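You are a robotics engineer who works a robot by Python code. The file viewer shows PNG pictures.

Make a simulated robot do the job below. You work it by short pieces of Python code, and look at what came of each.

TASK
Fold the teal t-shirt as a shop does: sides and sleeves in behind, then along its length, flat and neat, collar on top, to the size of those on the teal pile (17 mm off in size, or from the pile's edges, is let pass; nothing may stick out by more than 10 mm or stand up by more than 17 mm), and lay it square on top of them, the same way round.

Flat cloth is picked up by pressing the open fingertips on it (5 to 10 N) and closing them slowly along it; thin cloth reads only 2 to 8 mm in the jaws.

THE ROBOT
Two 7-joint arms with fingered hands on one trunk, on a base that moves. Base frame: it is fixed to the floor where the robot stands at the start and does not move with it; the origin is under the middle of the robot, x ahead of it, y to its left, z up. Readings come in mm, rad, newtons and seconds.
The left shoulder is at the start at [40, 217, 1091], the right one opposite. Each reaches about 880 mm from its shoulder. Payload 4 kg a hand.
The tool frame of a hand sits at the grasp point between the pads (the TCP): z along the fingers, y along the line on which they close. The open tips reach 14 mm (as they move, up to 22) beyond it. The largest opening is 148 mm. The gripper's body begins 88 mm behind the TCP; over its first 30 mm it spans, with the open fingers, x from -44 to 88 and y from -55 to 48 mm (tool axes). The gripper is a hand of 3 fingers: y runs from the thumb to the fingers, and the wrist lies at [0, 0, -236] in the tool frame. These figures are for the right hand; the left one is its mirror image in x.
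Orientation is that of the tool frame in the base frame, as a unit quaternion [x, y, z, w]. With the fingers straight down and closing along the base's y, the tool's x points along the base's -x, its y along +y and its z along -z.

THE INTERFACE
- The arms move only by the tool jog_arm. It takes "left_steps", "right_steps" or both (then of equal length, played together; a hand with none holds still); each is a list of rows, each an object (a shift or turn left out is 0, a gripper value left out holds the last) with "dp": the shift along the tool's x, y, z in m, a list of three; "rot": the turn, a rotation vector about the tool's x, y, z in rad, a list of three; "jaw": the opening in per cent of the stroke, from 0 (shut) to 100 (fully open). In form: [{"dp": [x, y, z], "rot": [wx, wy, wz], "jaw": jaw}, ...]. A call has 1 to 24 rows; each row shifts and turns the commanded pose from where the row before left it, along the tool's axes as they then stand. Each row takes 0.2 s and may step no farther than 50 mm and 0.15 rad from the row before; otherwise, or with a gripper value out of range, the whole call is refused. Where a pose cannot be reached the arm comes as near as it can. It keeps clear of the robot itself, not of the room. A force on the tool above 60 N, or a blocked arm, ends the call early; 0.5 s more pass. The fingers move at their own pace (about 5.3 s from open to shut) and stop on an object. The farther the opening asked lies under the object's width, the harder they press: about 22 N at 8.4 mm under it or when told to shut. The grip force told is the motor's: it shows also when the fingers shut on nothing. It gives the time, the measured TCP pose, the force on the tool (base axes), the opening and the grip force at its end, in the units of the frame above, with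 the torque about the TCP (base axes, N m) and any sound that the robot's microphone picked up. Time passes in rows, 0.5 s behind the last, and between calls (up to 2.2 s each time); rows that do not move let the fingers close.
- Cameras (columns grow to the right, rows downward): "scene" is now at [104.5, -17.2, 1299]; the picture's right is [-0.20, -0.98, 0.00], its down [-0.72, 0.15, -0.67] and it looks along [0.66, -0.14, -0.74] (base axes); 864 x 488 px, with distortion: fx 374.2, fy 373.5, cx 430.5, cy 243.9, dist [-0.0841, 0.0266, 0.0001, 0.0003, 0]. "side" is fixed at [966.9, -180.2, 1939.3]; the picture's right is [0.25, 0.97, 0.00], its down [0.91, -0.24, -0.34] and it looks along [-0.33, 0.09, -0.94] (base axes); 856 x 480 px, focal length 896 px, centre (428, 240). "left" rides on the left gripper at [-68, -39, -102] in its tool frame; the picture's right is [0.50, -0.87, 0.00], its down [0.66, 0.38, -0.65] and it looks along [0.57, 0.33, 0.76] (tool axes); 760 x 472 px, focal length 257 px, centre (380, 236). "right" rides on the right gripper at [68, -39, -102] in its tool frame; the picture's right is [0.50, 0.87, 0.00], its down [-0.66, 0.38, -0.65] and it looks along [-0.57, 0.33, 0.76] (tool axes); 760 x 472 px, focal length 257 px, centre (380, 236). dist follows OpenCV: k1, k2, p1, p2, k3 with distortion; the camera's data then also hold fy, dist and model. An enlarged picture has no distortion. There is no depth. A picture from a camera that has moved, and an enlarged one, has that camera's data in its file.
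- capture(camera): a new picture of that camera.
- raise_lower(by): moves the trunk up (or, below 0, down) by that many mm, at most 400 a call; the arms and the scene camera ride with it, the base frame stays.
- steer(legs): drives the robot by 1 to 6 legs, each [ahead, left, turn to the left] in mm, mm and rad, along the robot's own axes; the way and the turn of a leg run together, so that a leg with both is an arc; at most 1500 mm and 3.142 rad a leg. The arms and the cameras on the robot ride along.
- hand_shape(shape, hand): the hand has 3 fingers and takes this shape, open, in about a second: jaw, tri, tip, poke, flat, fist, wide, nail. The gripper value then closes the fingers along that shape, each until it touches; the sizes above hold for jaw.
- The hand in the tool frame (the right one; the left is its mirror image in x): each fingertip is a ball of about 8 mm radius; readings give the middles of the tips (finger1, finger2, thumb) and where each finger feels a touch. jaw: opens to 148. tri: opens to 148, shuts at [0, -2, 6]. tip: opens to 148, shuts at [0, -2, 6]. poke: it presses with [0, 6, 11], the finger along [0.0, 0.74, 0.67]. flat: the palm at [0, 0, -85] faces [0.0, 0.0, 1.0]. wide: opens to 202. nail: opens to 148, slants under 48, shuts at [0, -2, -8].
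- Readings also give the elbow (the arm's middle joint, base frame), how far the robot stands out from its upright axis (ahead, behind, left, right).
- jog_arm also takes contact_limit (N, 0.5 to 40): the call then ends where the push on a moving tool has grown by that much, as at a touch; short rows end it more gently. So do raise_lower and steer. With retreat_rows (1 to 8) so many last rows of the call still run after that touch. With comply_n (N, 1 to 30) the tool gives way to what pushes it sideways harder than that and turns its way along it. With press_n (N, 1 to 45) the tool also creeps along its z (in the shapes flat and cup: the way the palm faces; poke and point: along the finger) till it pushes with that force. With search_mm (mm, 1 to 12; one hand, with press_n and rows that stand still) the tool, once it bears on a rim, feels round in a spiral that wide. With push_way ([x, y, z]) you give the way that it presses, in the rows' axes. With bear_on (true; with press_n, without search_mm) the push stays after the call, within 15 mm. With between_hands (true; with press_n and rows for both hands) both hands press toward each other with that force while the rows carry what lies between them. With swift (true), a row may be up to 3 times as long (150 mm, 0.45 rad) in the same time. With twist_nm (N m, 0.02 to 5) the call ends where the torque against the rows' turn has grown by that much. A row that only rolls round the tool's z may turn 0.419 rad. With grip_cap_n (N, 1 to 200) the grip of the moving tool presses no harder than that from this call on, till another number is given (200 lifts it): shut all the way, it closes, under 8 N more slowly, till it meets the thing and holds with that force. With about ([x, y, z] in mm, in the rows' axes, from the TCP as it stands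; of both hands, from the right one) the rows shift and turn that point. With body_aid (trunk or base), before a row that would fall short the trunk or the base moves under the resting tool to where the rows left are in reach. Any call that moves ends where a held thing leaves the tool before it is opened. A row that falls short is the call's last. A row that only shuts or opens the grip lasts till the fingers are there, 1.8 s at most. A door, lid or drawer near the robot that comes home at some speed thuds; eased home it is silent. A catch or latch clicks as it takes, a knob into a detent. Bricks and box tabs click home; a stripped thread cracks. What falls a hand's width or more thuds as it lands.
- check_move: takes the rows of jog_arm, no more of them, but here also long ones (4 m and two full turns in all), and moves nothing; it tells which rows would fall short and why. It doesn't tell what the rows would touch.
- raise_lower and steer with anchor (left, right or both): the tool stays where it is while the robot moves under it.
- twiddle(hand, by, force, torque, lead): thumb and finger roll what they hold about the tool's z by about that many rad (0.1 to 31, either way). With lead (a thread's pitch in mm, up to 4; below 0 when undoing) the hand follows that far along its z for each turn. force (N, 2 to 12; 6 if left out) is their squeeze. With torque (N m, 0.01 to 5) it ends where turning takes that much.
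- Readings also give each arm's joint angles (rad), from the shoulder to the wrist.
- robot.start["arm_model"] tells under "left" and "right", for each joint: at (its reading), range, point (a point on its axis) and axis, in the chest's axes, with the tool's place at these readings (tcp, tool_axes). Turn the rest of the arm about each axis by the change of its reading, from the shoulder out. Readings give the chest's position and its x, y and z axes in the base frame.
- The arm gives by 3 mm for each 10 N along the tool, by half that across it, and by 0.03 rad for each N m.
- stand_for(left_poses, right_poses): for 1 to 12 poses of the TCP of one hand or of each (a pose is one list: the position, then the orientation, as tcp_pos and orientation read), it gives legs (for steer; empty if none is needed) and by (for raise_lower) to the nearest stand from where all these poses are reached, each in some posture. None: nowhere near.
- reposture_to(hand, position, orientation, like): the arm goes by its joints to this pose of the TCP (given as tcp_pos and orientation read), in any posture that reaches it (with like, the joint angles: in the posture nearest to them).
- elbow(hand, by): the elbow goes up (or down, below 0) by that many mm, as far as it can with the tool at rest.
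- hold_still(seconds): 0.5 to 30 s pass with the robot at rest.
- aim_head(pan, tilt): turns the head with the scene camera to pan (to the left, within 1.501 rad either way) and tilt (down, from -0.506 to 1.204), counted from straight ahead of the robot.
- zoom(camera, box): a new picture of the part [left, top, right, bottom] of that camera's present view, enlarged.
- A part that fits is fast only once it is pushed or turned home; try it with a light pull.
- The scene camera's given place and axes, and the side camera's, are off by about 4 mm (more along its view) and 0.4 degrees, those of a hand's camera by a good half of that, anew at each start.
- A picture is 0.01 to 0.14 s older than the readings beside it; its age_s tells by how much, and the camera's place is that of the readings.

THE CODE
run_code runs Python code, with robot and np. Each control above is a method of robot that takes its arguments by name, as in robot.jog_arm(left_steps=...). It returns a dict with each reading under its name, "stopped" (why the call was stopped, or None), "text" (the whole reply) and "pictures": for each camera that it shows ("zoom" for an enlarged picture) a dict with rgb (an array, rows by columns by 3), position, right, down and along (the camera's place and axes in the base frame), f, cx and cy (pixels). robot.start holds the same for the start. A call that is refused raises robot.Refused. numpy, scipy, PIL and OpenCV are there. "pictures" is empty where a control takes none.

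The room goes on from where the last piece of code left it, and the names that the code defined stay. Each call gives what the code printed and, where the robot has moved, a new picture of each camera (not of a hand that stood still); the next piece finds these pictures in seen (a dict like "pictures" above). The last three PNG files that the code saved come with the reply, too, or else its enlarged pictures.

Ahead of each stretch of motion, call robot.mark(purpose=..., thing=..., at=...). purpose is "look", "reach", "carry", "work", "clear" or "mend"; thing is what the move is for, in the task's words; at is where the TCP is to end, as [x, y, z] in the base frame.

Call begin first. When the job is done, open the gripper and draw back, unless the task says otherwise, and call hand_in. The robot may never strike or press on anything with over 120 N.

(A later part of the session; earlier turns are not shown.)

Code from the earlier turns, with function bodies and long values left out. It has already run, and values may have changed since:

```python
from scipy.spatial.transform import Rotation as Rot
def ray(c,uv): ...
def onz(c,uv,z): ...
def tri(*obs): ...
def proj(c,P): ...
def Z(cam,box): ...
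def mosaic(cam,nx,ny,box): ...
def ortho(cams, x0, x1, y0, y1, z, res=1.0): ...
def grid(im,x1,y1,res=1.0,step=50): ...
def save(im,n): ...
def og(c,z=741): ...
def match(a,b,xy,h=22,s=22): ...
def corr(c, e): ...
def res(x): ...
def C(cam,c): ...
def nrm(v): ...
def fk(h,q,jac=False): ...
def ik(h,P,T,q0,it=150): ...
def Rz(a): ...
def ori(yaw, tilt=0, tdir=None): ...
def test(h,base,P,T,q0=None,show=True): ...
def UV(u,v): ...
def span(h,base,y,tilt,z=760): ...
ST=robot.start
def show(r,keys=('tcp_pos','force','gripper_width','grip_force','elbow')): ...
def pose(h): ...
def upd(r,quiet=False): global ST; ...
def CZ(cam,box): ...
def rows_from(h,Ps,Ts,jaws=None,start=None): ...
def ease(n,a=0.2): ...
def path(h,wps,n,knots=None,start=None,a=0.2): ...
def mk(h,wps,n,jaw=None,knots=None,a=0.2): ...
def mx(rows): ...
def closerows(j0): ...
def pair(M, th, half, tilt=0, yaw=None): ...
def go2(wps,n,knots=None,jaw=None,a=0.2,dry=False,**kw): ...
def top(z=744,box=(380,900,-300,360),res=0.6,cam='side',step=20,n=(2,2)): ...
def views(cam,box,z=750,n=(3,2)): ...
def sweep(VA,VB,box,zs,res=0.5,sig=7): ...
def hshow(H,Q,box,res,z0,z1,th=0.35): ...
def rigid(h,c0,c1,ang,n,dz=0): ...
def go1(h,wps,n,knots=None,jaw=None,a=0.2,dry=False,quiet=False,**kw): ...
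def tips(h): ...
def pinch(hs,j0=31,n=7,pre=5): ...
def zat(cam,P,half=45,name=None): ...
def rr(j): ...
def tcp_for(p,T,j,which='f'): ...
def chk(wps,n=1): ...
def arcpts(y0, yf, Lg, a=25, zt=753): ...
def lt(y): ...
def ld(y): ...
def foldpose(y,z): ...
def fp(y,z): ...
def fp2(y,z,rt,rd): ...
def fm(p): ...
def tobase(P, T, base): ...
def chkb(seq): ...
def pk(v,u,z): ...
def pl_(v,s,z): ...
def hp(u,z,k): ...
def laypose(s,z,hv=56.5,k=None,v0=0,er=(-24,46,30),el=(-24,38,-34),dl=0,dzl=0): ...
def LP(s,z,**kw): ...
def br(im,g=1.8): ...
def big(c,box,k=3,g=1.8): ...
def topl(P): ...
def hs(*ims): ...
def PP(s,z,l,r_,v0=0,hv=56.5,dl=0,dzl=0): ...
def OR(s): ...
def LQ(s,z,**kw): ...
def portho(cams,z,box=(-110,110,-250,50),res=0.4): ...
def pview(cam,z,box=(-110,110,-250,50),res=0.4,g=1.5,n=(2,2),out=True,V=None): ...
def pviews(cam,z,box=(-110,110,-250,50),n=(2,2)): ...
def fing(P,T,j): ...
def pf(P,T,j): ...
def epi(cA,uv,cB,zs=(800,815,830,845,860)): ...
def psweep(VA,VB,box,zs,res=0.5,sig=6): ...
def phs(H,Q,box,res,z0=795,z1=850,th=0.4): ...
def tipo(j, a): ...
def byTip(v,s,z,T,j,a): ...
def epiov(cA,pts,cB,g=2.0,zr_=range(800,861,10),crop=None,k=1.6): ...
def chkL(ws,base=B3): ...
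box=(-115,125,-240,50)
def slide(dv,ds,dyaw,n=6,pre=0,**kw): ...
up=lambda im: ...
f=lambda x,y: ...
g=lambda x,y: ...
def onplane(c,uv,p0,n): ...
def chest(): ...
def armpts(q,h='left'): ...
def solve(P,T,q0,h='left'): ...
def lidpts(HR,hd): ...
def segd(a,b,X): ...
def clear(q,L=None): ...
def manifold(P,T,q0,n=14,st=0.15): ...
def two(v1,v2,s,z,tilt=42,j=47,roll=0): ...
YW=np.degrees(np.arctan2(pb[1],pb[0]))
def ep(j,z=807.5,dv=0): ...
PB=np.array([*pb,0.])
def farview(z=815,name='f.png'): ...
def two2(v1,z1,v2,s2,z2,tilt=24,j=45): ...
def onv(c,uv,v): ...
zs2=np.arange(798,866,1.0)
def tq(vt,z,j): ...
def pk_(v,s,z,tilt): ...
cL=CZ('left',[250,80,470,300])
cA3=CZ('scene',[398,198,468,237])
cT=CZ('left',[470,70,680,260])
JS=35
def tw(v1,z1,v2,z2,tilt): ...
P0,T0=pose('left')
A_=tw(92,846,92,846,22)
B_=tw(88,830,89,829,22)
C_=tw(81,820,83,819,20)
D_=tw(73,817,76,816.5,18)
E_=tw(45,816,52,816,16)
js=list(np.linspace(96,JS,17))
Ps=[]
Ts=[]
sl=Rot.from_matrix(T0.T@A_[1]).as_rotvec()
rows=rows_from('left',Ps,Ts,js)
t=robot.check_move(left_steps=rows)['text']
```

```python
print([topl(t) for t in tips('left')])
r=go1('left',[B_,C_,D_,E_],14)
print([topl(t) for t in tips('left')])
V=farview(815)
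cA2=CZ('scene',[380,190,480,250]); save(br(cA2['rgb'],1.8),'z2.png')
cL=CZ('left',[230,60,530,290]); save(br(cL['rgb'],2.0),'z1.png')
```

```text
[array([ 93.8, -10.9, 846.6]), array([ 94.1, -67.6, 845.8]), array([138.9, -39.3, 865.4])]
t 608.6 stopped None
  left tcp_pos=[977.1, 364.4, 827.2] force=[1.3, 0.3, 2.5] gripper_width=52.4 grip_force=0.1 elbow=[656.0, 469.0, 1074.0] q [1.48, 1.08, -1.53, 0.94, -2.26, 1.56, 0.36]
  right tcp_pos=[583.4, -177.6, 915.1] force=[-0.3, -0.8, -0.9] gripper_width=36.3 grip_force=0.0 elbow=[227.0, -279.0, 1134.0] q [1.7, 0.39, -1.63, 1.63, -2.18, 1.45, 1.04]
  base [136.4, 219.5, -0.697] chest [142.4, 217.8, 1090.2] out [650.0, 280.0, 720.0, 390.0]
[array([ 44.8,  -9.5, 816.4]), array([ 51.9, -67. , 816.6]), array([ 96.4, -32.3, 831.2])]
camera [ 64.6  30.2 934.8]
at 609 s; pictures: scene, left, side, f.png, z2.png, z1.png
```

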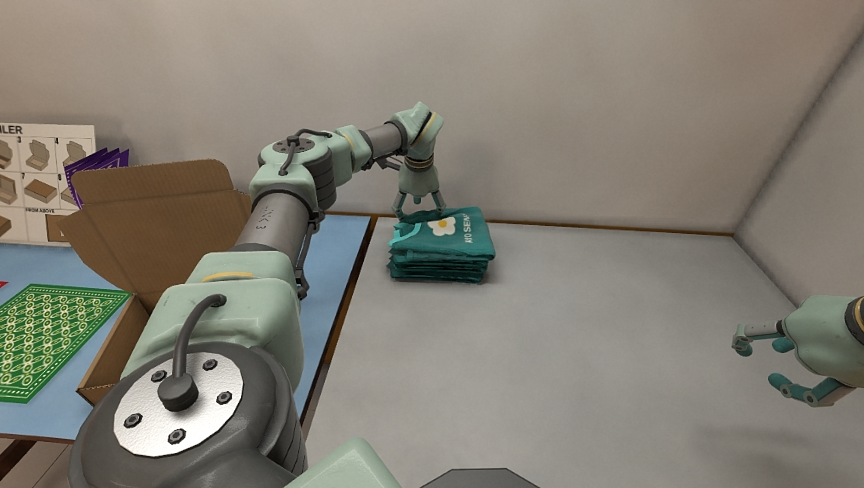

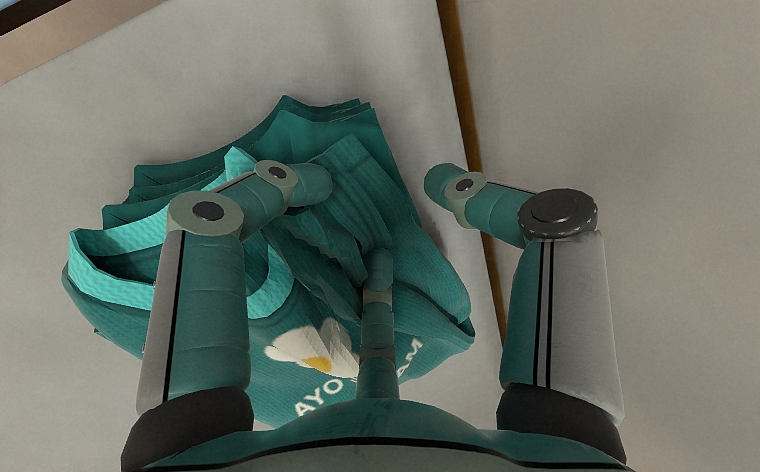

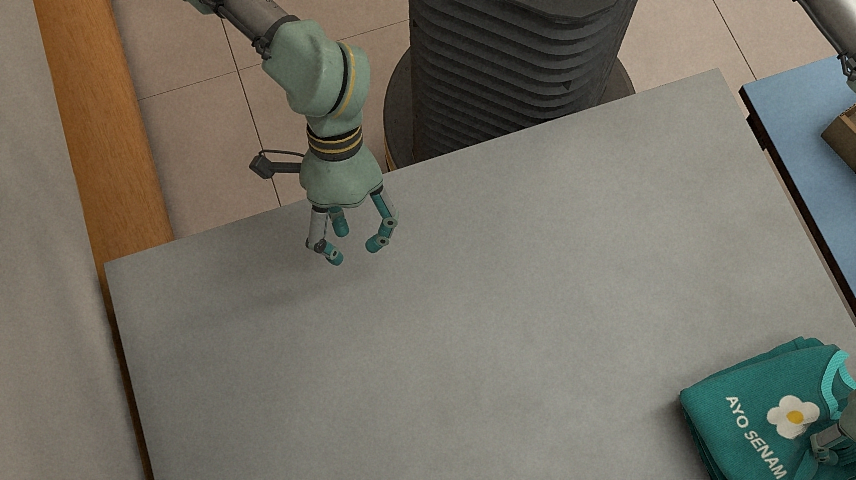

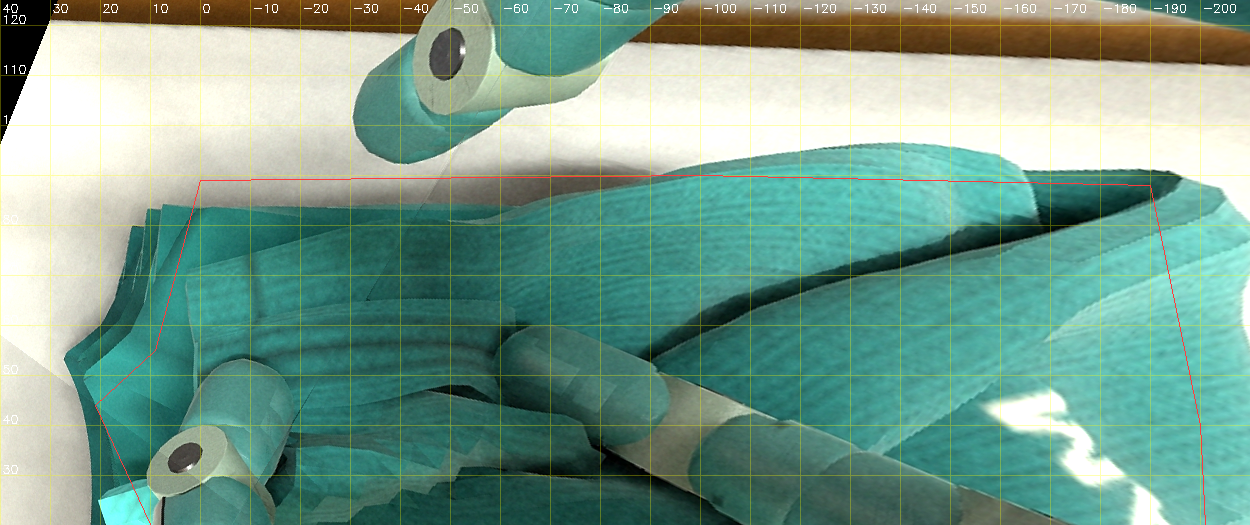

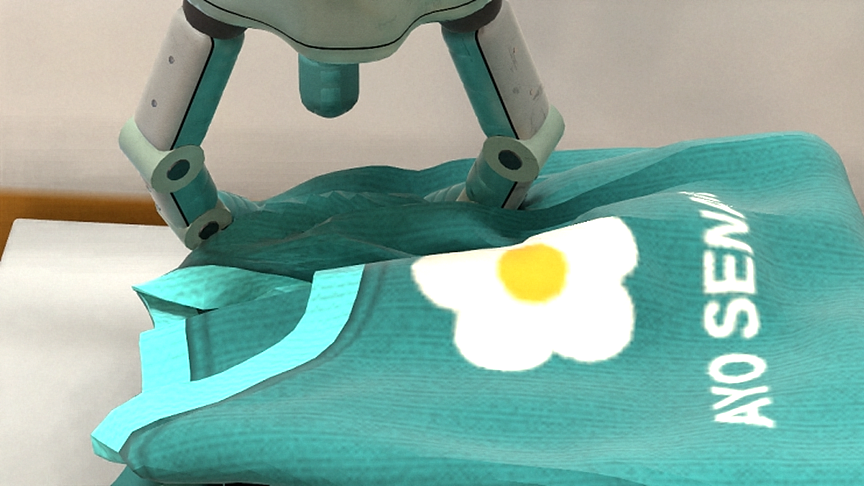

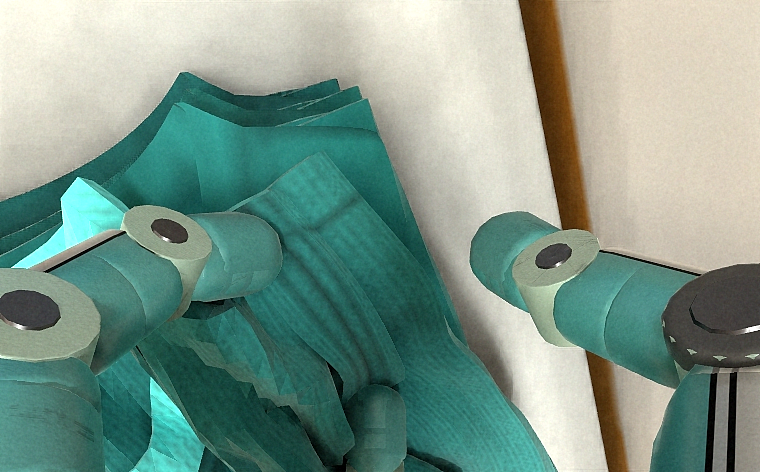

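```python
F_=tw(46,829,53,829,16); Tq=ori(YW,5,YW)
robot.mark(purpose='reach',thing='teal t-shirt',at=pl_(30,-55,835).tolist())
r=go1('left',[F_,tw(46,852,52,852,14),(pl_(42,-50,878),Tq)],10,jaw=[35]*5+[32,29,26,24,24])
V=farview(822)
cA=CZ('scene',[392,198,462,238]); save(br(cA['rgb'],2.0),'z1.png')
cL=CZ('left',[250,90,470,290]); save(br(cL['rgb'],2.2),'z2.png')
```

```text
t 611.3 stopped None
  left tcp_pos=[958.9, 347.9, 878.0] force=[0.7, 0.5, 1.2] gripper_width=35.6 grip_force=0.0 elbow=[666.0, 429.0, 1106.0] q [1.64, 0.96, -1.61, 0.67, -2.19, 1.86, -0.07]
  right tcp_pos=[583.4, -177.6, 915.1] force=[-0.3, -0.9, -0.9] gripper_width=36.3 grip_force=0.0 elbow=[227.0, -279.0, 1134.0] q [1.7, 0.39, -1.63, 1.63, -2.18, 1.45, 1.04]
  base [136.4, 219.5, -0.697] chest [142.5, 217.6, 1090.2] out [650.0, 280.0, 720.0, 390.0]
camera [ 73.7  16.5 981.1]
at 611 s; pictures: scene, left, side, f.png, z1.png, z2.png
```

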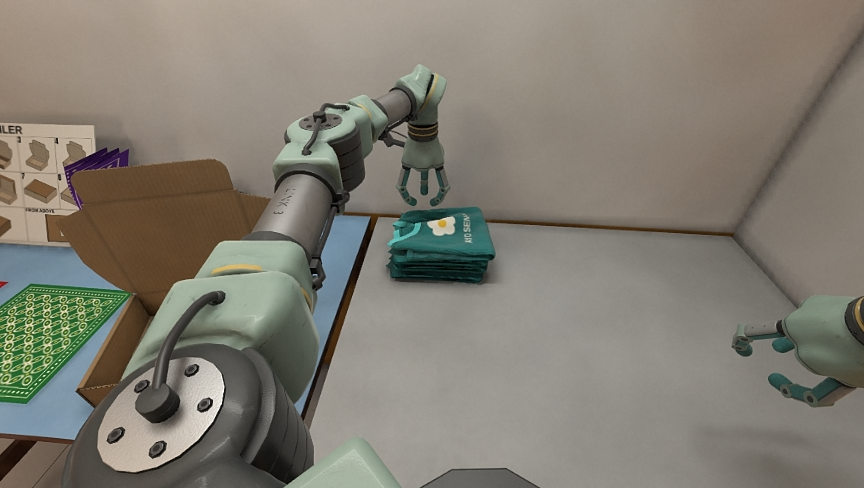

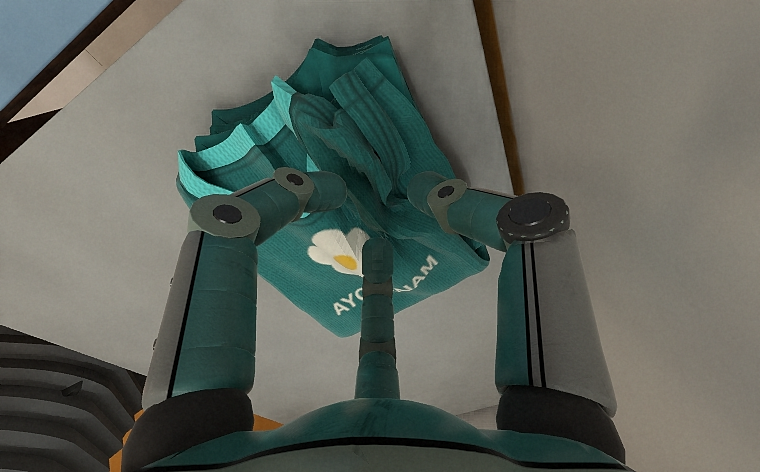

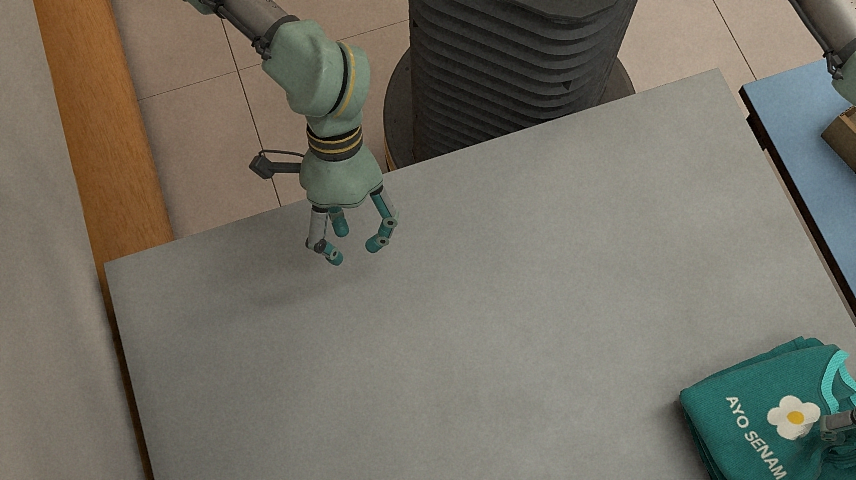

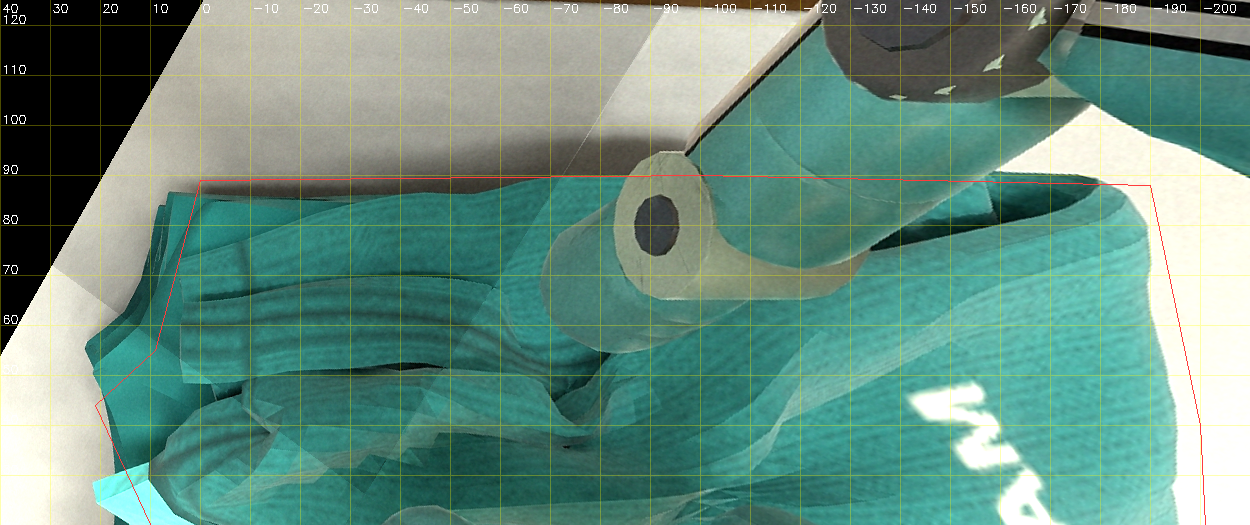

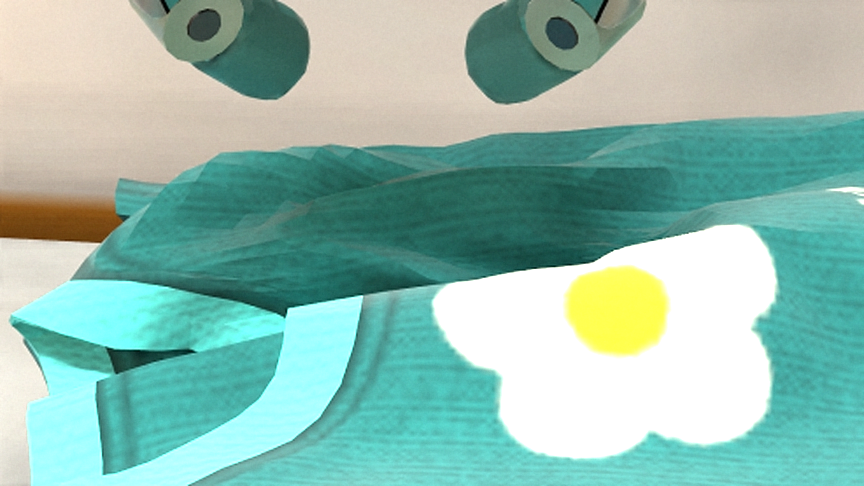

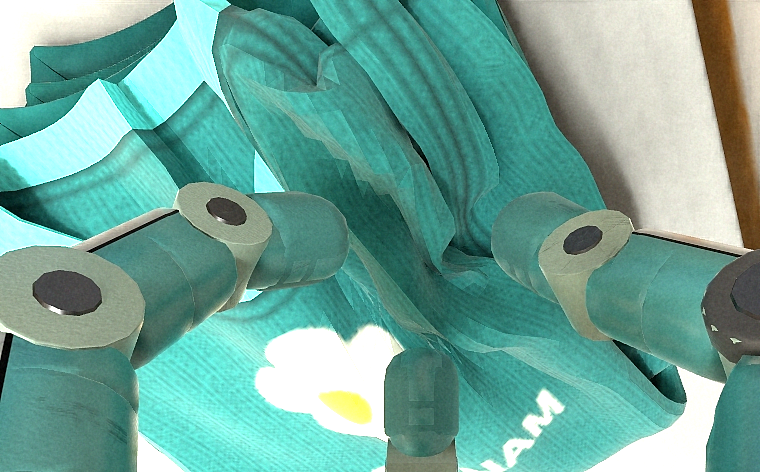

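```python
for nm,uv,vs in (('sil',(215,153),(42,50)),('sil',(330,147),(42,52)),('sil',(450,146),(52,68)),('sil',(510,133),(68,85)),('ridge2',(400,172),(30,38)),('ridge2',(520,167),(34,42)),('valley',(450,262),(15,25)),('roll hem',(118,179),(55,65)),('flower',(600,262),(0,10))):
    print(nm,uv,[onv(cA,uv,v).tolist() for v in vs])
for uv in ((340,50),(410,135),(450,235),(445,272),(240,85),(310,145),(385,180),(440,340),(350,235),(470,60),(497,160)):
    print(uv,[topl(onz(cL,uv,z)).tolist() for z in (825,840)])
cB=zat('side',pl_(35,-65,830),40); save(br(cB['rgb'],1.9),'z3.png')
cA4=CZ('scene',[402,204,442,227]); save(br(cA4['rgb'],2.3),'z4.png')
```

```text
sil (215, 153) [[42.0, -16.6, 841.0], [50.0, -15.8, 835.7]]
sil (330, 147) [[42.0, -38.5, 843.0], [52.0, -37.8, 836.5]]
sil (450, 146) [[52.0, -60.9, 837.4], [68.0, -60.2, 827.0]]
sil (510, 133) [[68.0, -72.0, 830.3], [85.0, -71.5, 819.3]]
ridge2 (400, 172) [[30.0, -52.4, 845.7], [38.0, -52.0, 840.4]]
ridge2 (520, 167) [[34.0, -74.8, 844.9], [42.0, -74.6, 839.6]]
valley (450, 262) [[15.0, -62.4, 836.0], [25.0, -62.0, 829.1]]
roll hem (118, 179) [[55.0, 3.8, 825.9], [65.0, 5.0, 819.2]]
flower (600, 262) [[0.0, -90.3, 847.2], [10.0, -90.3, 840.3]]
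(340, 50) [[48.7, -9.8, 825.0], [51.1, -7.3, 840.0]]
(410, 135) [[52.4, -35.6, 825.0], [54.5, -30.6, 840.0]]
(450, 235) [[47.3, -66.6, 825.0], [49.9, -58.6, 840.0]]
(445, 272) [[40.0, -76.8, 825.0], [43.3, -67.8, 840.0]]
(240, 85) [[23.8, -3.9, 825.0], [28.6, -1.9, 840.0]]
(310, 145) [[29.1, -24.3, 825.0], [33.4, -20.4, 840.0]]
(385, 180) [[40.4, -42.5, 825.0], [43.6, -36.9, 840.0]]
(440, 340) [[26.0, -98.8, 825.0], [30.6, -87.7, 840.0]]
(350, 235) [[23.1, -51.2, 825.0], [27.9, -44.7, 840.0]]
(470, 60) [[74.1, -27.7, 825.0], [74.1, -23.4, 840.0]]
(497, 160) [[68.8, -53.6, 825.0], [69.3, -46.9, 840.0]]
at 611 s; pictures: z3.png, z4.png
```

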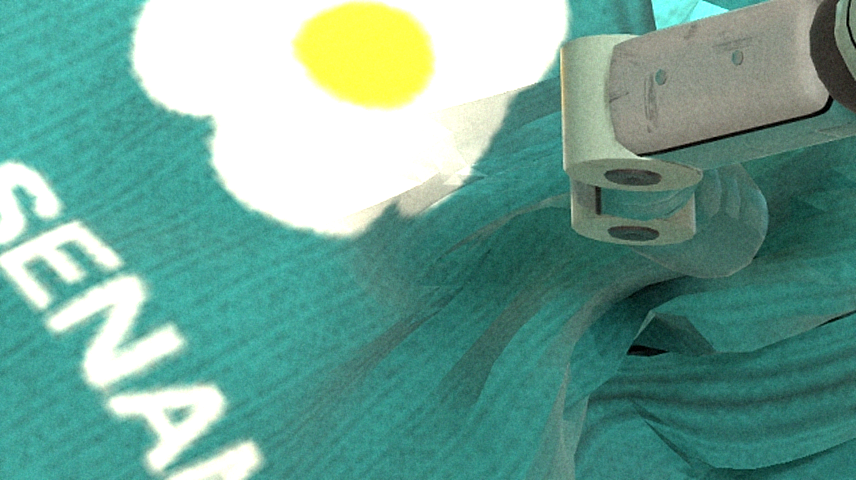

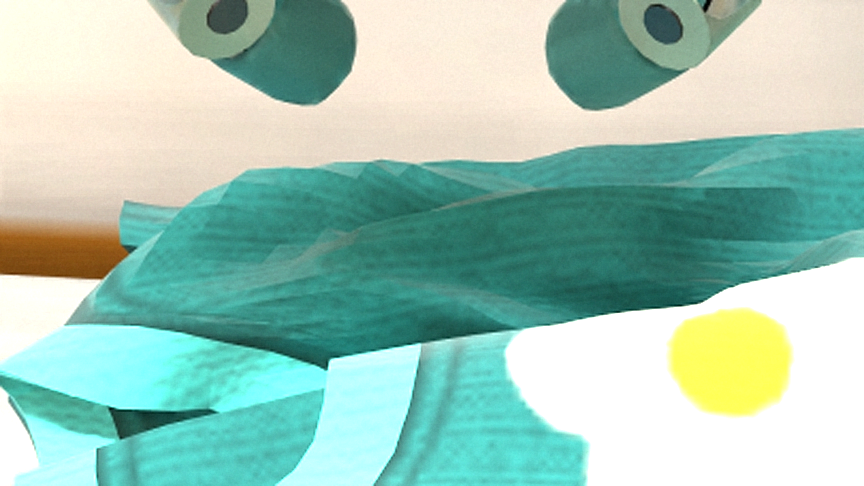

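```python
SQ=-48
robot.mark(purpose='reach',thing='teal t-shirt',at=tq(52,830.5,3).tolist())
r=go1('left',[(tq(64,850,21),Tq),(tq(63,830.5,21),Tq)],7,jaw=21,quiet=True)
print([topl(t) for t in tips('left')],r['left_force'])
js=[18,15,12,9,0,0,0]
rows=rows_from('left',[tq(52+11*(max(j,3)-3)/18,830-0.12*(18-max(j,3)),max(j,3)) for j in js],[Tq]*len(js),js)
r=upd(robot.jog_arm(left_steps=rows),True); print(r['left_gripper_width'],[topl(t) for t in tips('left')])
z1=robot.zoom(camera='left',box=[280,110,480,270])['pictures']['zoom']['rgb']
robot.mark(purpose='work',thing='teal t-shirt',at=pl_(72,-47,838).tolist())
r=go1('left',[(pl_(42,SQ,850),Tq),(pl_(46,SQ,866),ori(YW,7,YW)),(pl_(58,-47,872),ori(YW,10,YW))],10)
z2=robot.zoom(camera='left',box=[280,70,480,230])['pictures']['zoom']['rgb']; save(np.hstack([br(z1,2.0),br(z2,2.0)]),'z1.png')
cA=CZ('scene',[375,185,510,261]); save(br(cA['rgb'],1.8),'z2.png')
save(np.hstack([pview('side',820,box=box),pview('left',820,box=box,g=1.9)]),'l.png')
```

```text
[array([ 29.6, -27. , 827.1]), array([ 28.9, -66.9, 827.2]), array([ 63.6, -46.9, 830.7])] [0.5, 0.2, 1.6]
17.1 [array([ 38. , -41.2, 832.3]), array([ 38.2, -55.2, 831.7]), array([ 52.6, -49.1, 832. ])]
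t 617.9 stopped None
  left tcp_pos=[973.6, 354.0, 871.4] force=[0.0, -0.2, 0.4] gripper_width=17.1 grip_force=22.1 elbow=[664.0, 440.0, 1099.0] q [1.61, 0.99, -1.58, 0.73, -2.2, 1.75, 0.02]
  right tcp_pos=[583.4, -177.6, 915.1] force=[-0.4, -0.9, -1.1] gripper_width=36.3 grip_force=0.0 elbow=[227.0, -279.0, 1134.0] q [1.7, 0.39, -1.63, 1.63, -2.18, 1.45, 1.04]
  base [136.4, 219.5, -0.697] chest [142.5, 217.7, 1090.2] out [650.0, 280.0, 730.0, 390.0]
at 618 s; pictures: scene, left, side, z1.png, z2.png, l.png
```

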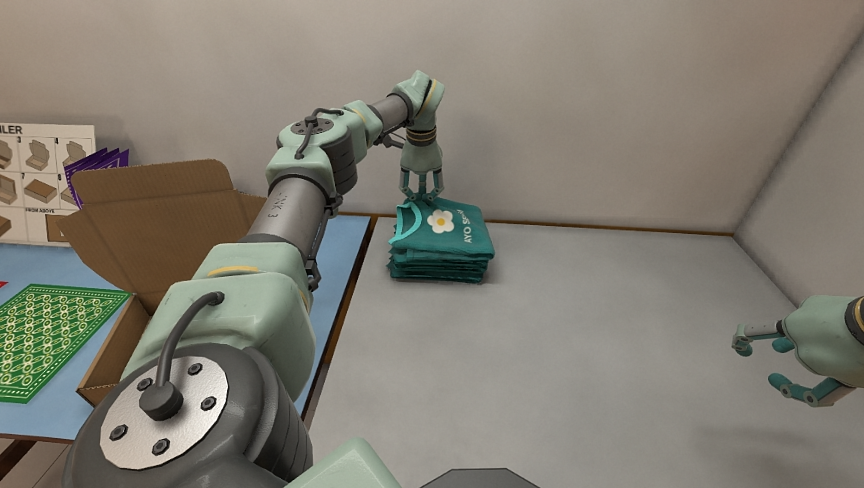

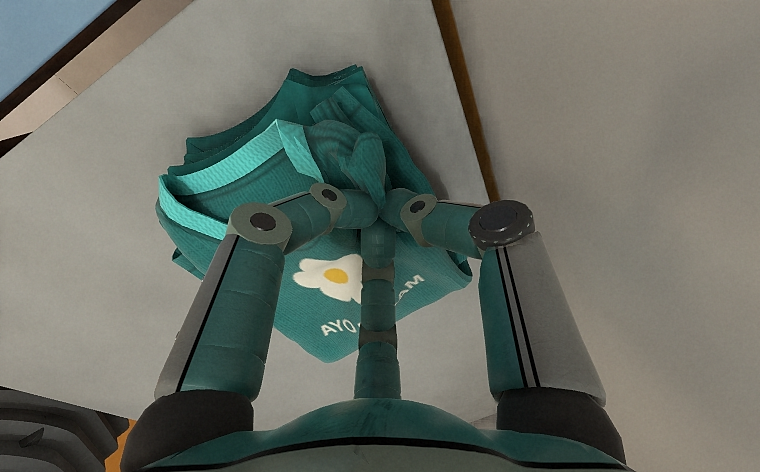

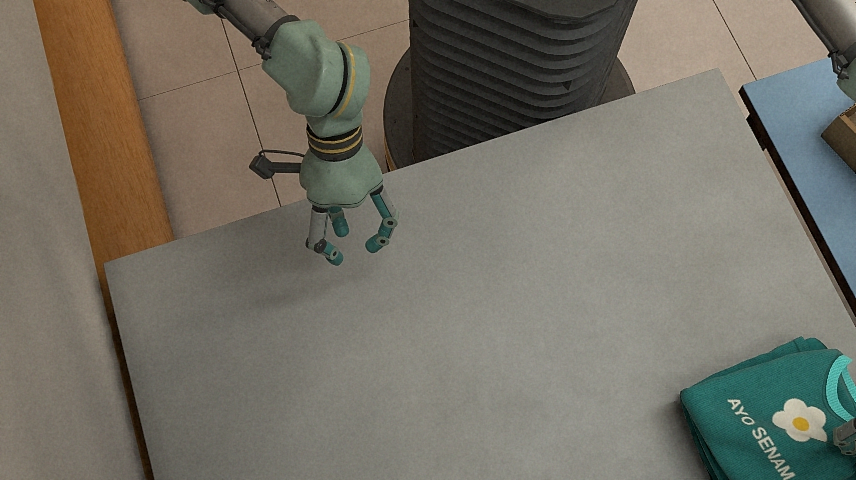

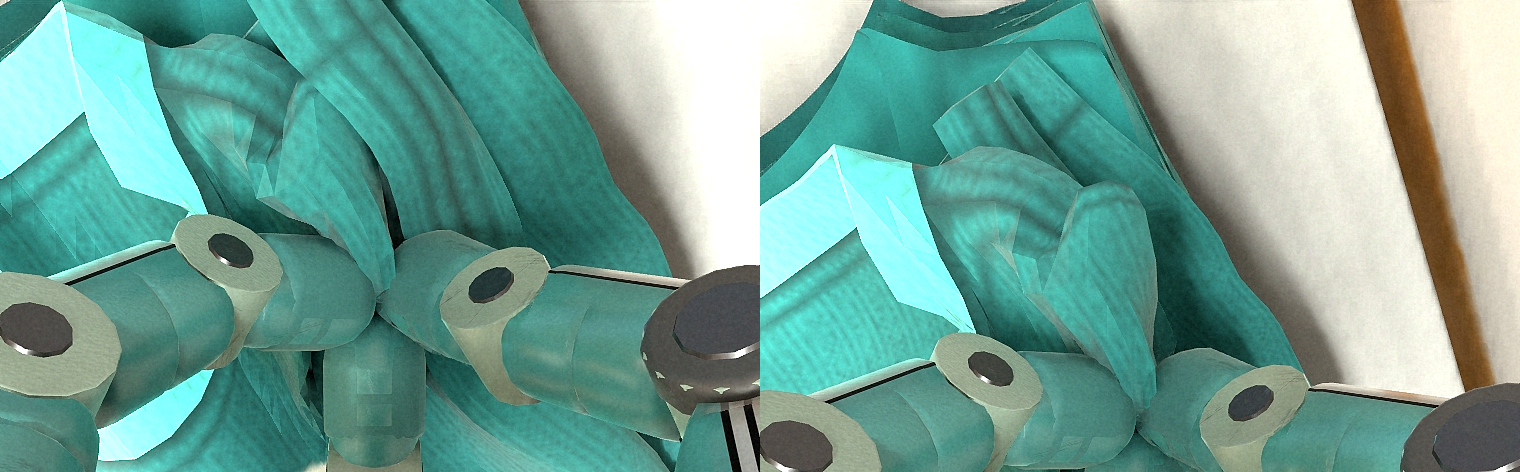

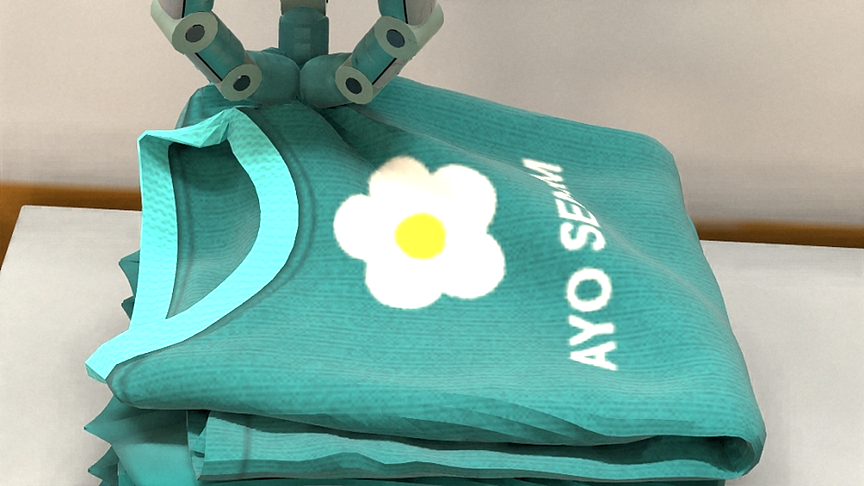

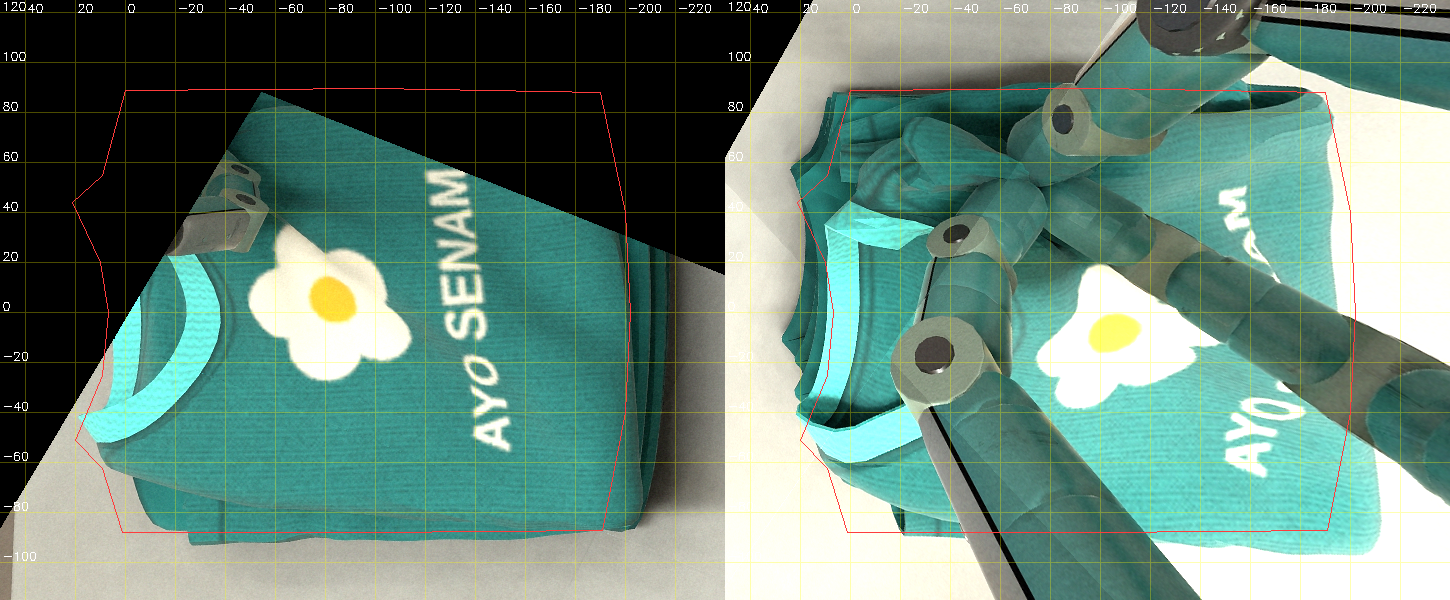

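```python
Tr=ori(YW,11,YW)
Ps=[pl_(61,-47,866),pl_(65,-47,857),pl_(67,-47,848),pl_(68,-47,842),pl_(68,-47,838)]+[pl_(68+0.5*k,-47,837.5) for k in range(8)]+[pl_(71.5,-47,839),pl_(71,-47,845),pl_(69,-47,856),pl_(64,-46,870),pl_(58,-45,882),pl_(55,-44,887)]
js=[0,0,0,0,0,6,9.5,13,16.5,20,23.5,27,30,30,33,36.5,40,43.5,47]
rows=rows_from('left',Ps,[Tr]*len(Ps),js); t=robot.check_move(left_steps=rows)['text']; print(t[:200])
if t.startswith('every'):
    r=upd(robot.jog_arm(left_steps=rows[:14]),True)
    robot.mark(purpose='clear',thing='teal t-shirt',at=Ps[-1].tolist())
    r=upd(robot.jog_arm(left_steps=rows[14:]))
    V=farview(818)
    cA=CZ('scene',[375,190,510,266]); save(br(cA['rgb'],1.8),'z2.png')
    VA=pviews('scene',825,box); VB=pviews('side',825,box); VL=pviews('left',825,box)
    H1,Q1=psweep(VA,VB,box,zs2,res=0.4,sig=8)
    save(np.hstack([pview('side',820,box=box,V=VB),phs(H1,Q1,box,0.4)]),'h.png')
```

```text
every row is in reach
left fingertips at the last pose, as now bent (base frame): [[966.0, 363.0, 884.0], [968.0, 349.0, 884.0], [982.0, 357.0, 886.0]]
t 623.5 stopped None
  left tcp_pos=[970.7, 355.4, 886.9] force=[0.3, 0.5, 0.2] gripper_width=69.1 grip_force=0.2 elbow=[660.0, 453.0, 1106.0] q [1.64, 1.03, -1.59, 0.82, -2.23, 1.76, 0.06]
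  right tcp_pos=[583.3, -177.7, 915.2] force=[0.3, -0.8, -1.6] gripper_width=36.3 grip_force=0.0 elbow=[227.0, -279.0, 1134.0] q [1.7, 0.39, -1.63, 1.63, -2.18, 1.45, 1.04]
  base [136.4, 219.5, -0.697] chest [142.4, 217.8, 1090.2] out [650.0, 280.0, 720.0, 390.0]
camera [ 74.6  21.8 992.9]
at 624 s; pictures: scene, left, side, f.png, z2.png, h.png
```

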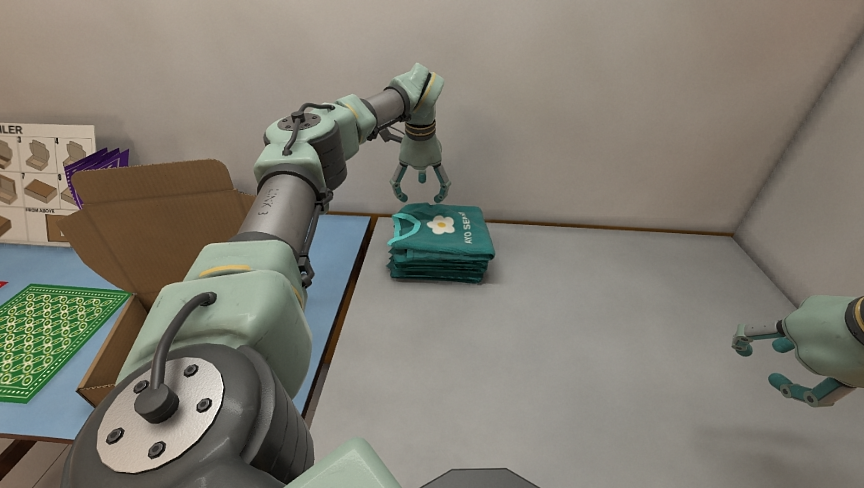

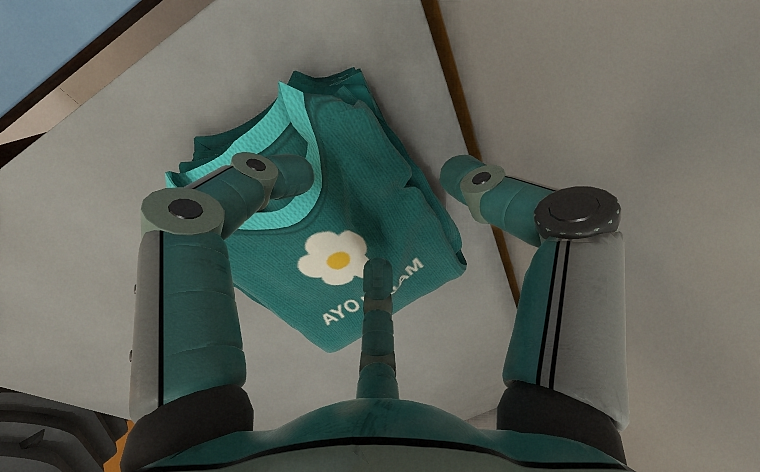

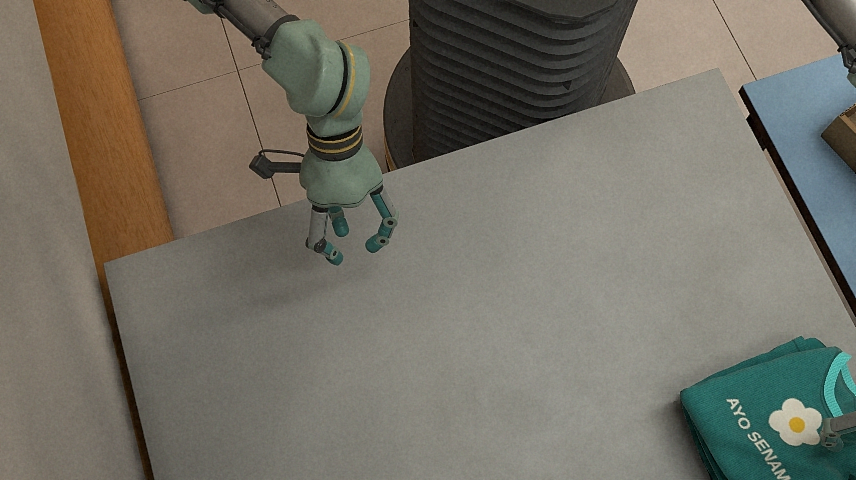

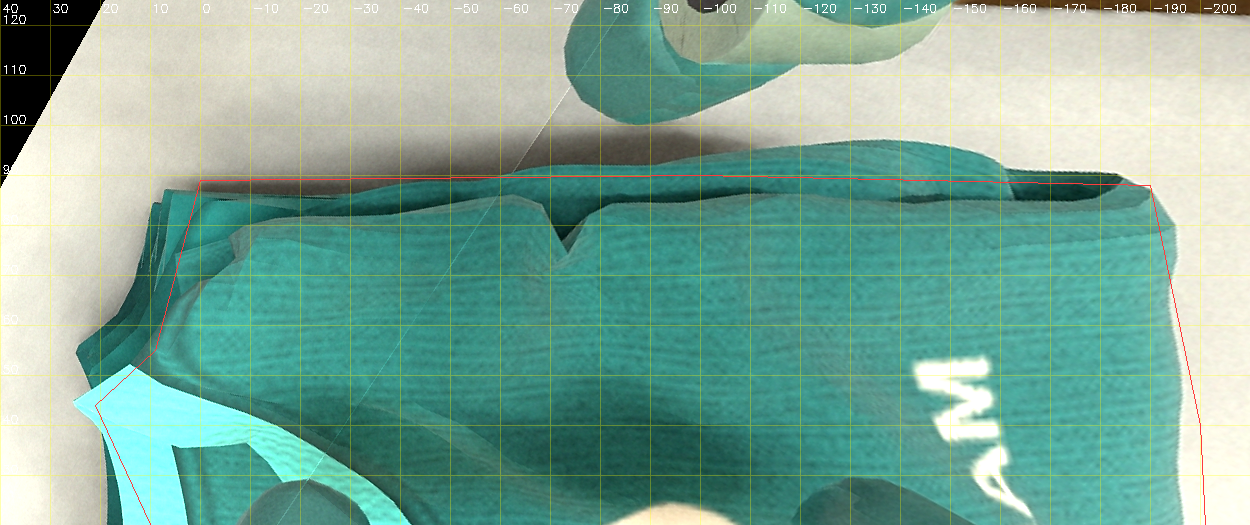

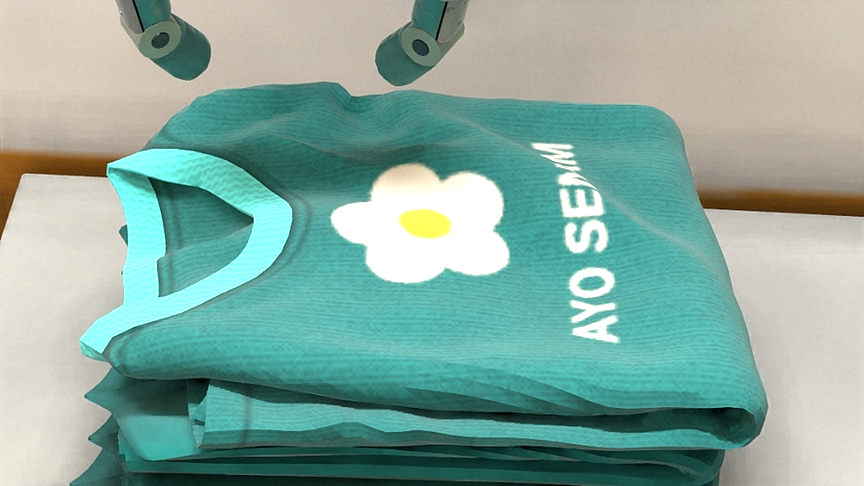

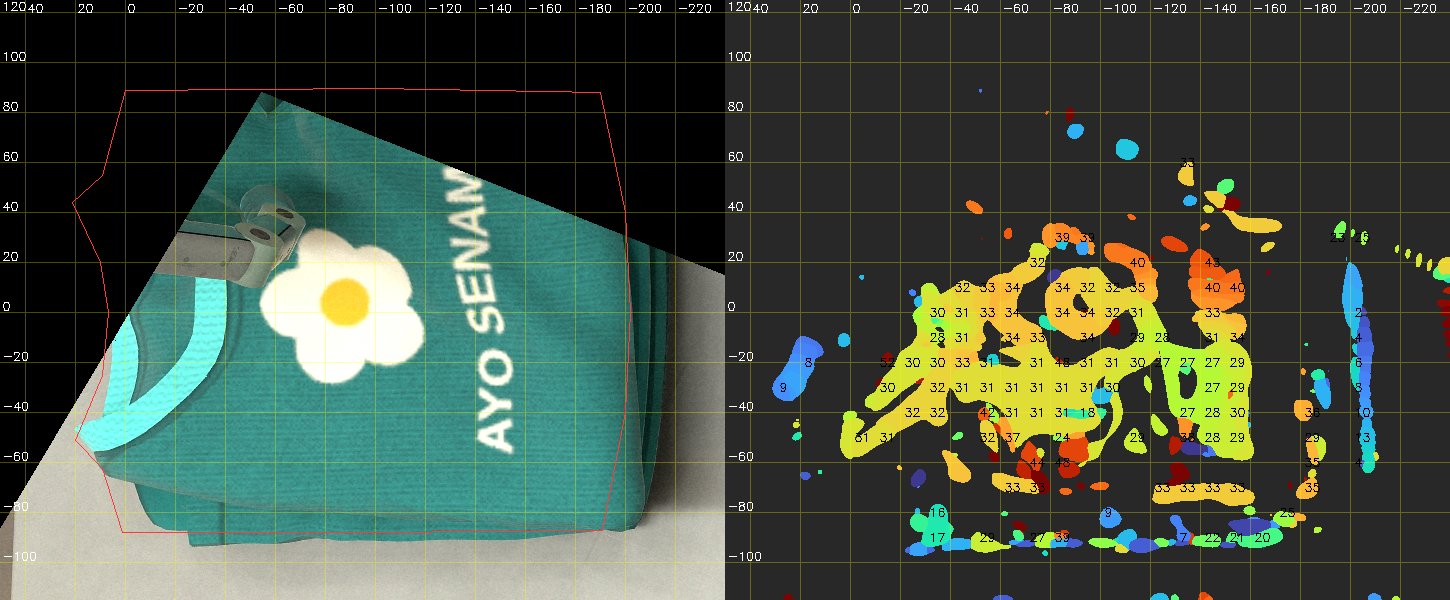

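```python
VL1=VL
robot.mark(purpose='reach',thing='teal t-shirt',at=pl_(50,-160,828).tolist())
r=go1('left',[(pl_(52,-92,889),ori(YW,10,YW))],5,quiet=True)
VL2=pviews('left',830,box)
H3,Q3=psweep(VL1,VL2,box,zs2,res=0.4,sig=8)
H2,Q2=psweep(VB,VL1,box,zs2,res=0.4,sig=8)
save(np.hstack([phs(H3,Q3,box,0.4,th=0.45),phs(H2,Q2,box,0.4)]),'h.png')
print(topl(VL1[0]['position']),topl(VL2[0]['position']))
for uv in ((215,90),(270,85),(330,82),(355,97),(405,90),(470,98),(560,102),(650,105)):
    print(uv,[onv(cA,uv,v).tolist() for v in (65,75,83)])
```

```text
[ 74.6  21.8 992.9] [ 73.9 -25.7 994.7]
(215, 90) [[65.0, -13.4, 844.6], [75.0, -12.4, 838.3], [83.0, -11.5, 833.2]]
(270, 85) [[65.0, -33.7, 847.4], [75.0, -33.0, 841.1], [83.0, -32.4, 836.1]]
(330, 82) [[65.0, -55.8, 849.3], [75.0, -55.3, 843.1], [83.0, -55.0, 838.1]]
(355, 97) [[65.0, -65.0, 843.1], [75.0, -64.7, 836.8], [83.0, -64.4, 831.7]]
(405, 90) [[65.0, -83.4, 846.7], [75.0, -83.3, 840.4], [83.0, -83.2, 835.4]]
(470, 98) [[65.0, -107.3, 844.0], [75.0, -107.5, 837.6], [83.0, -107.7, 832.6]]
(560, 102) [[65.0, -140.4, 843.2], [75.0, -141.1, 836.9], [83.0, -141.6, 831.8]]
(650, 105) [[65.0, -173.4, 842.9], [75.0, -174.5, 836.6], [83.0, -175.4, 831.5]]
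at 625 s; pictures: scene, left, side, h.png
```

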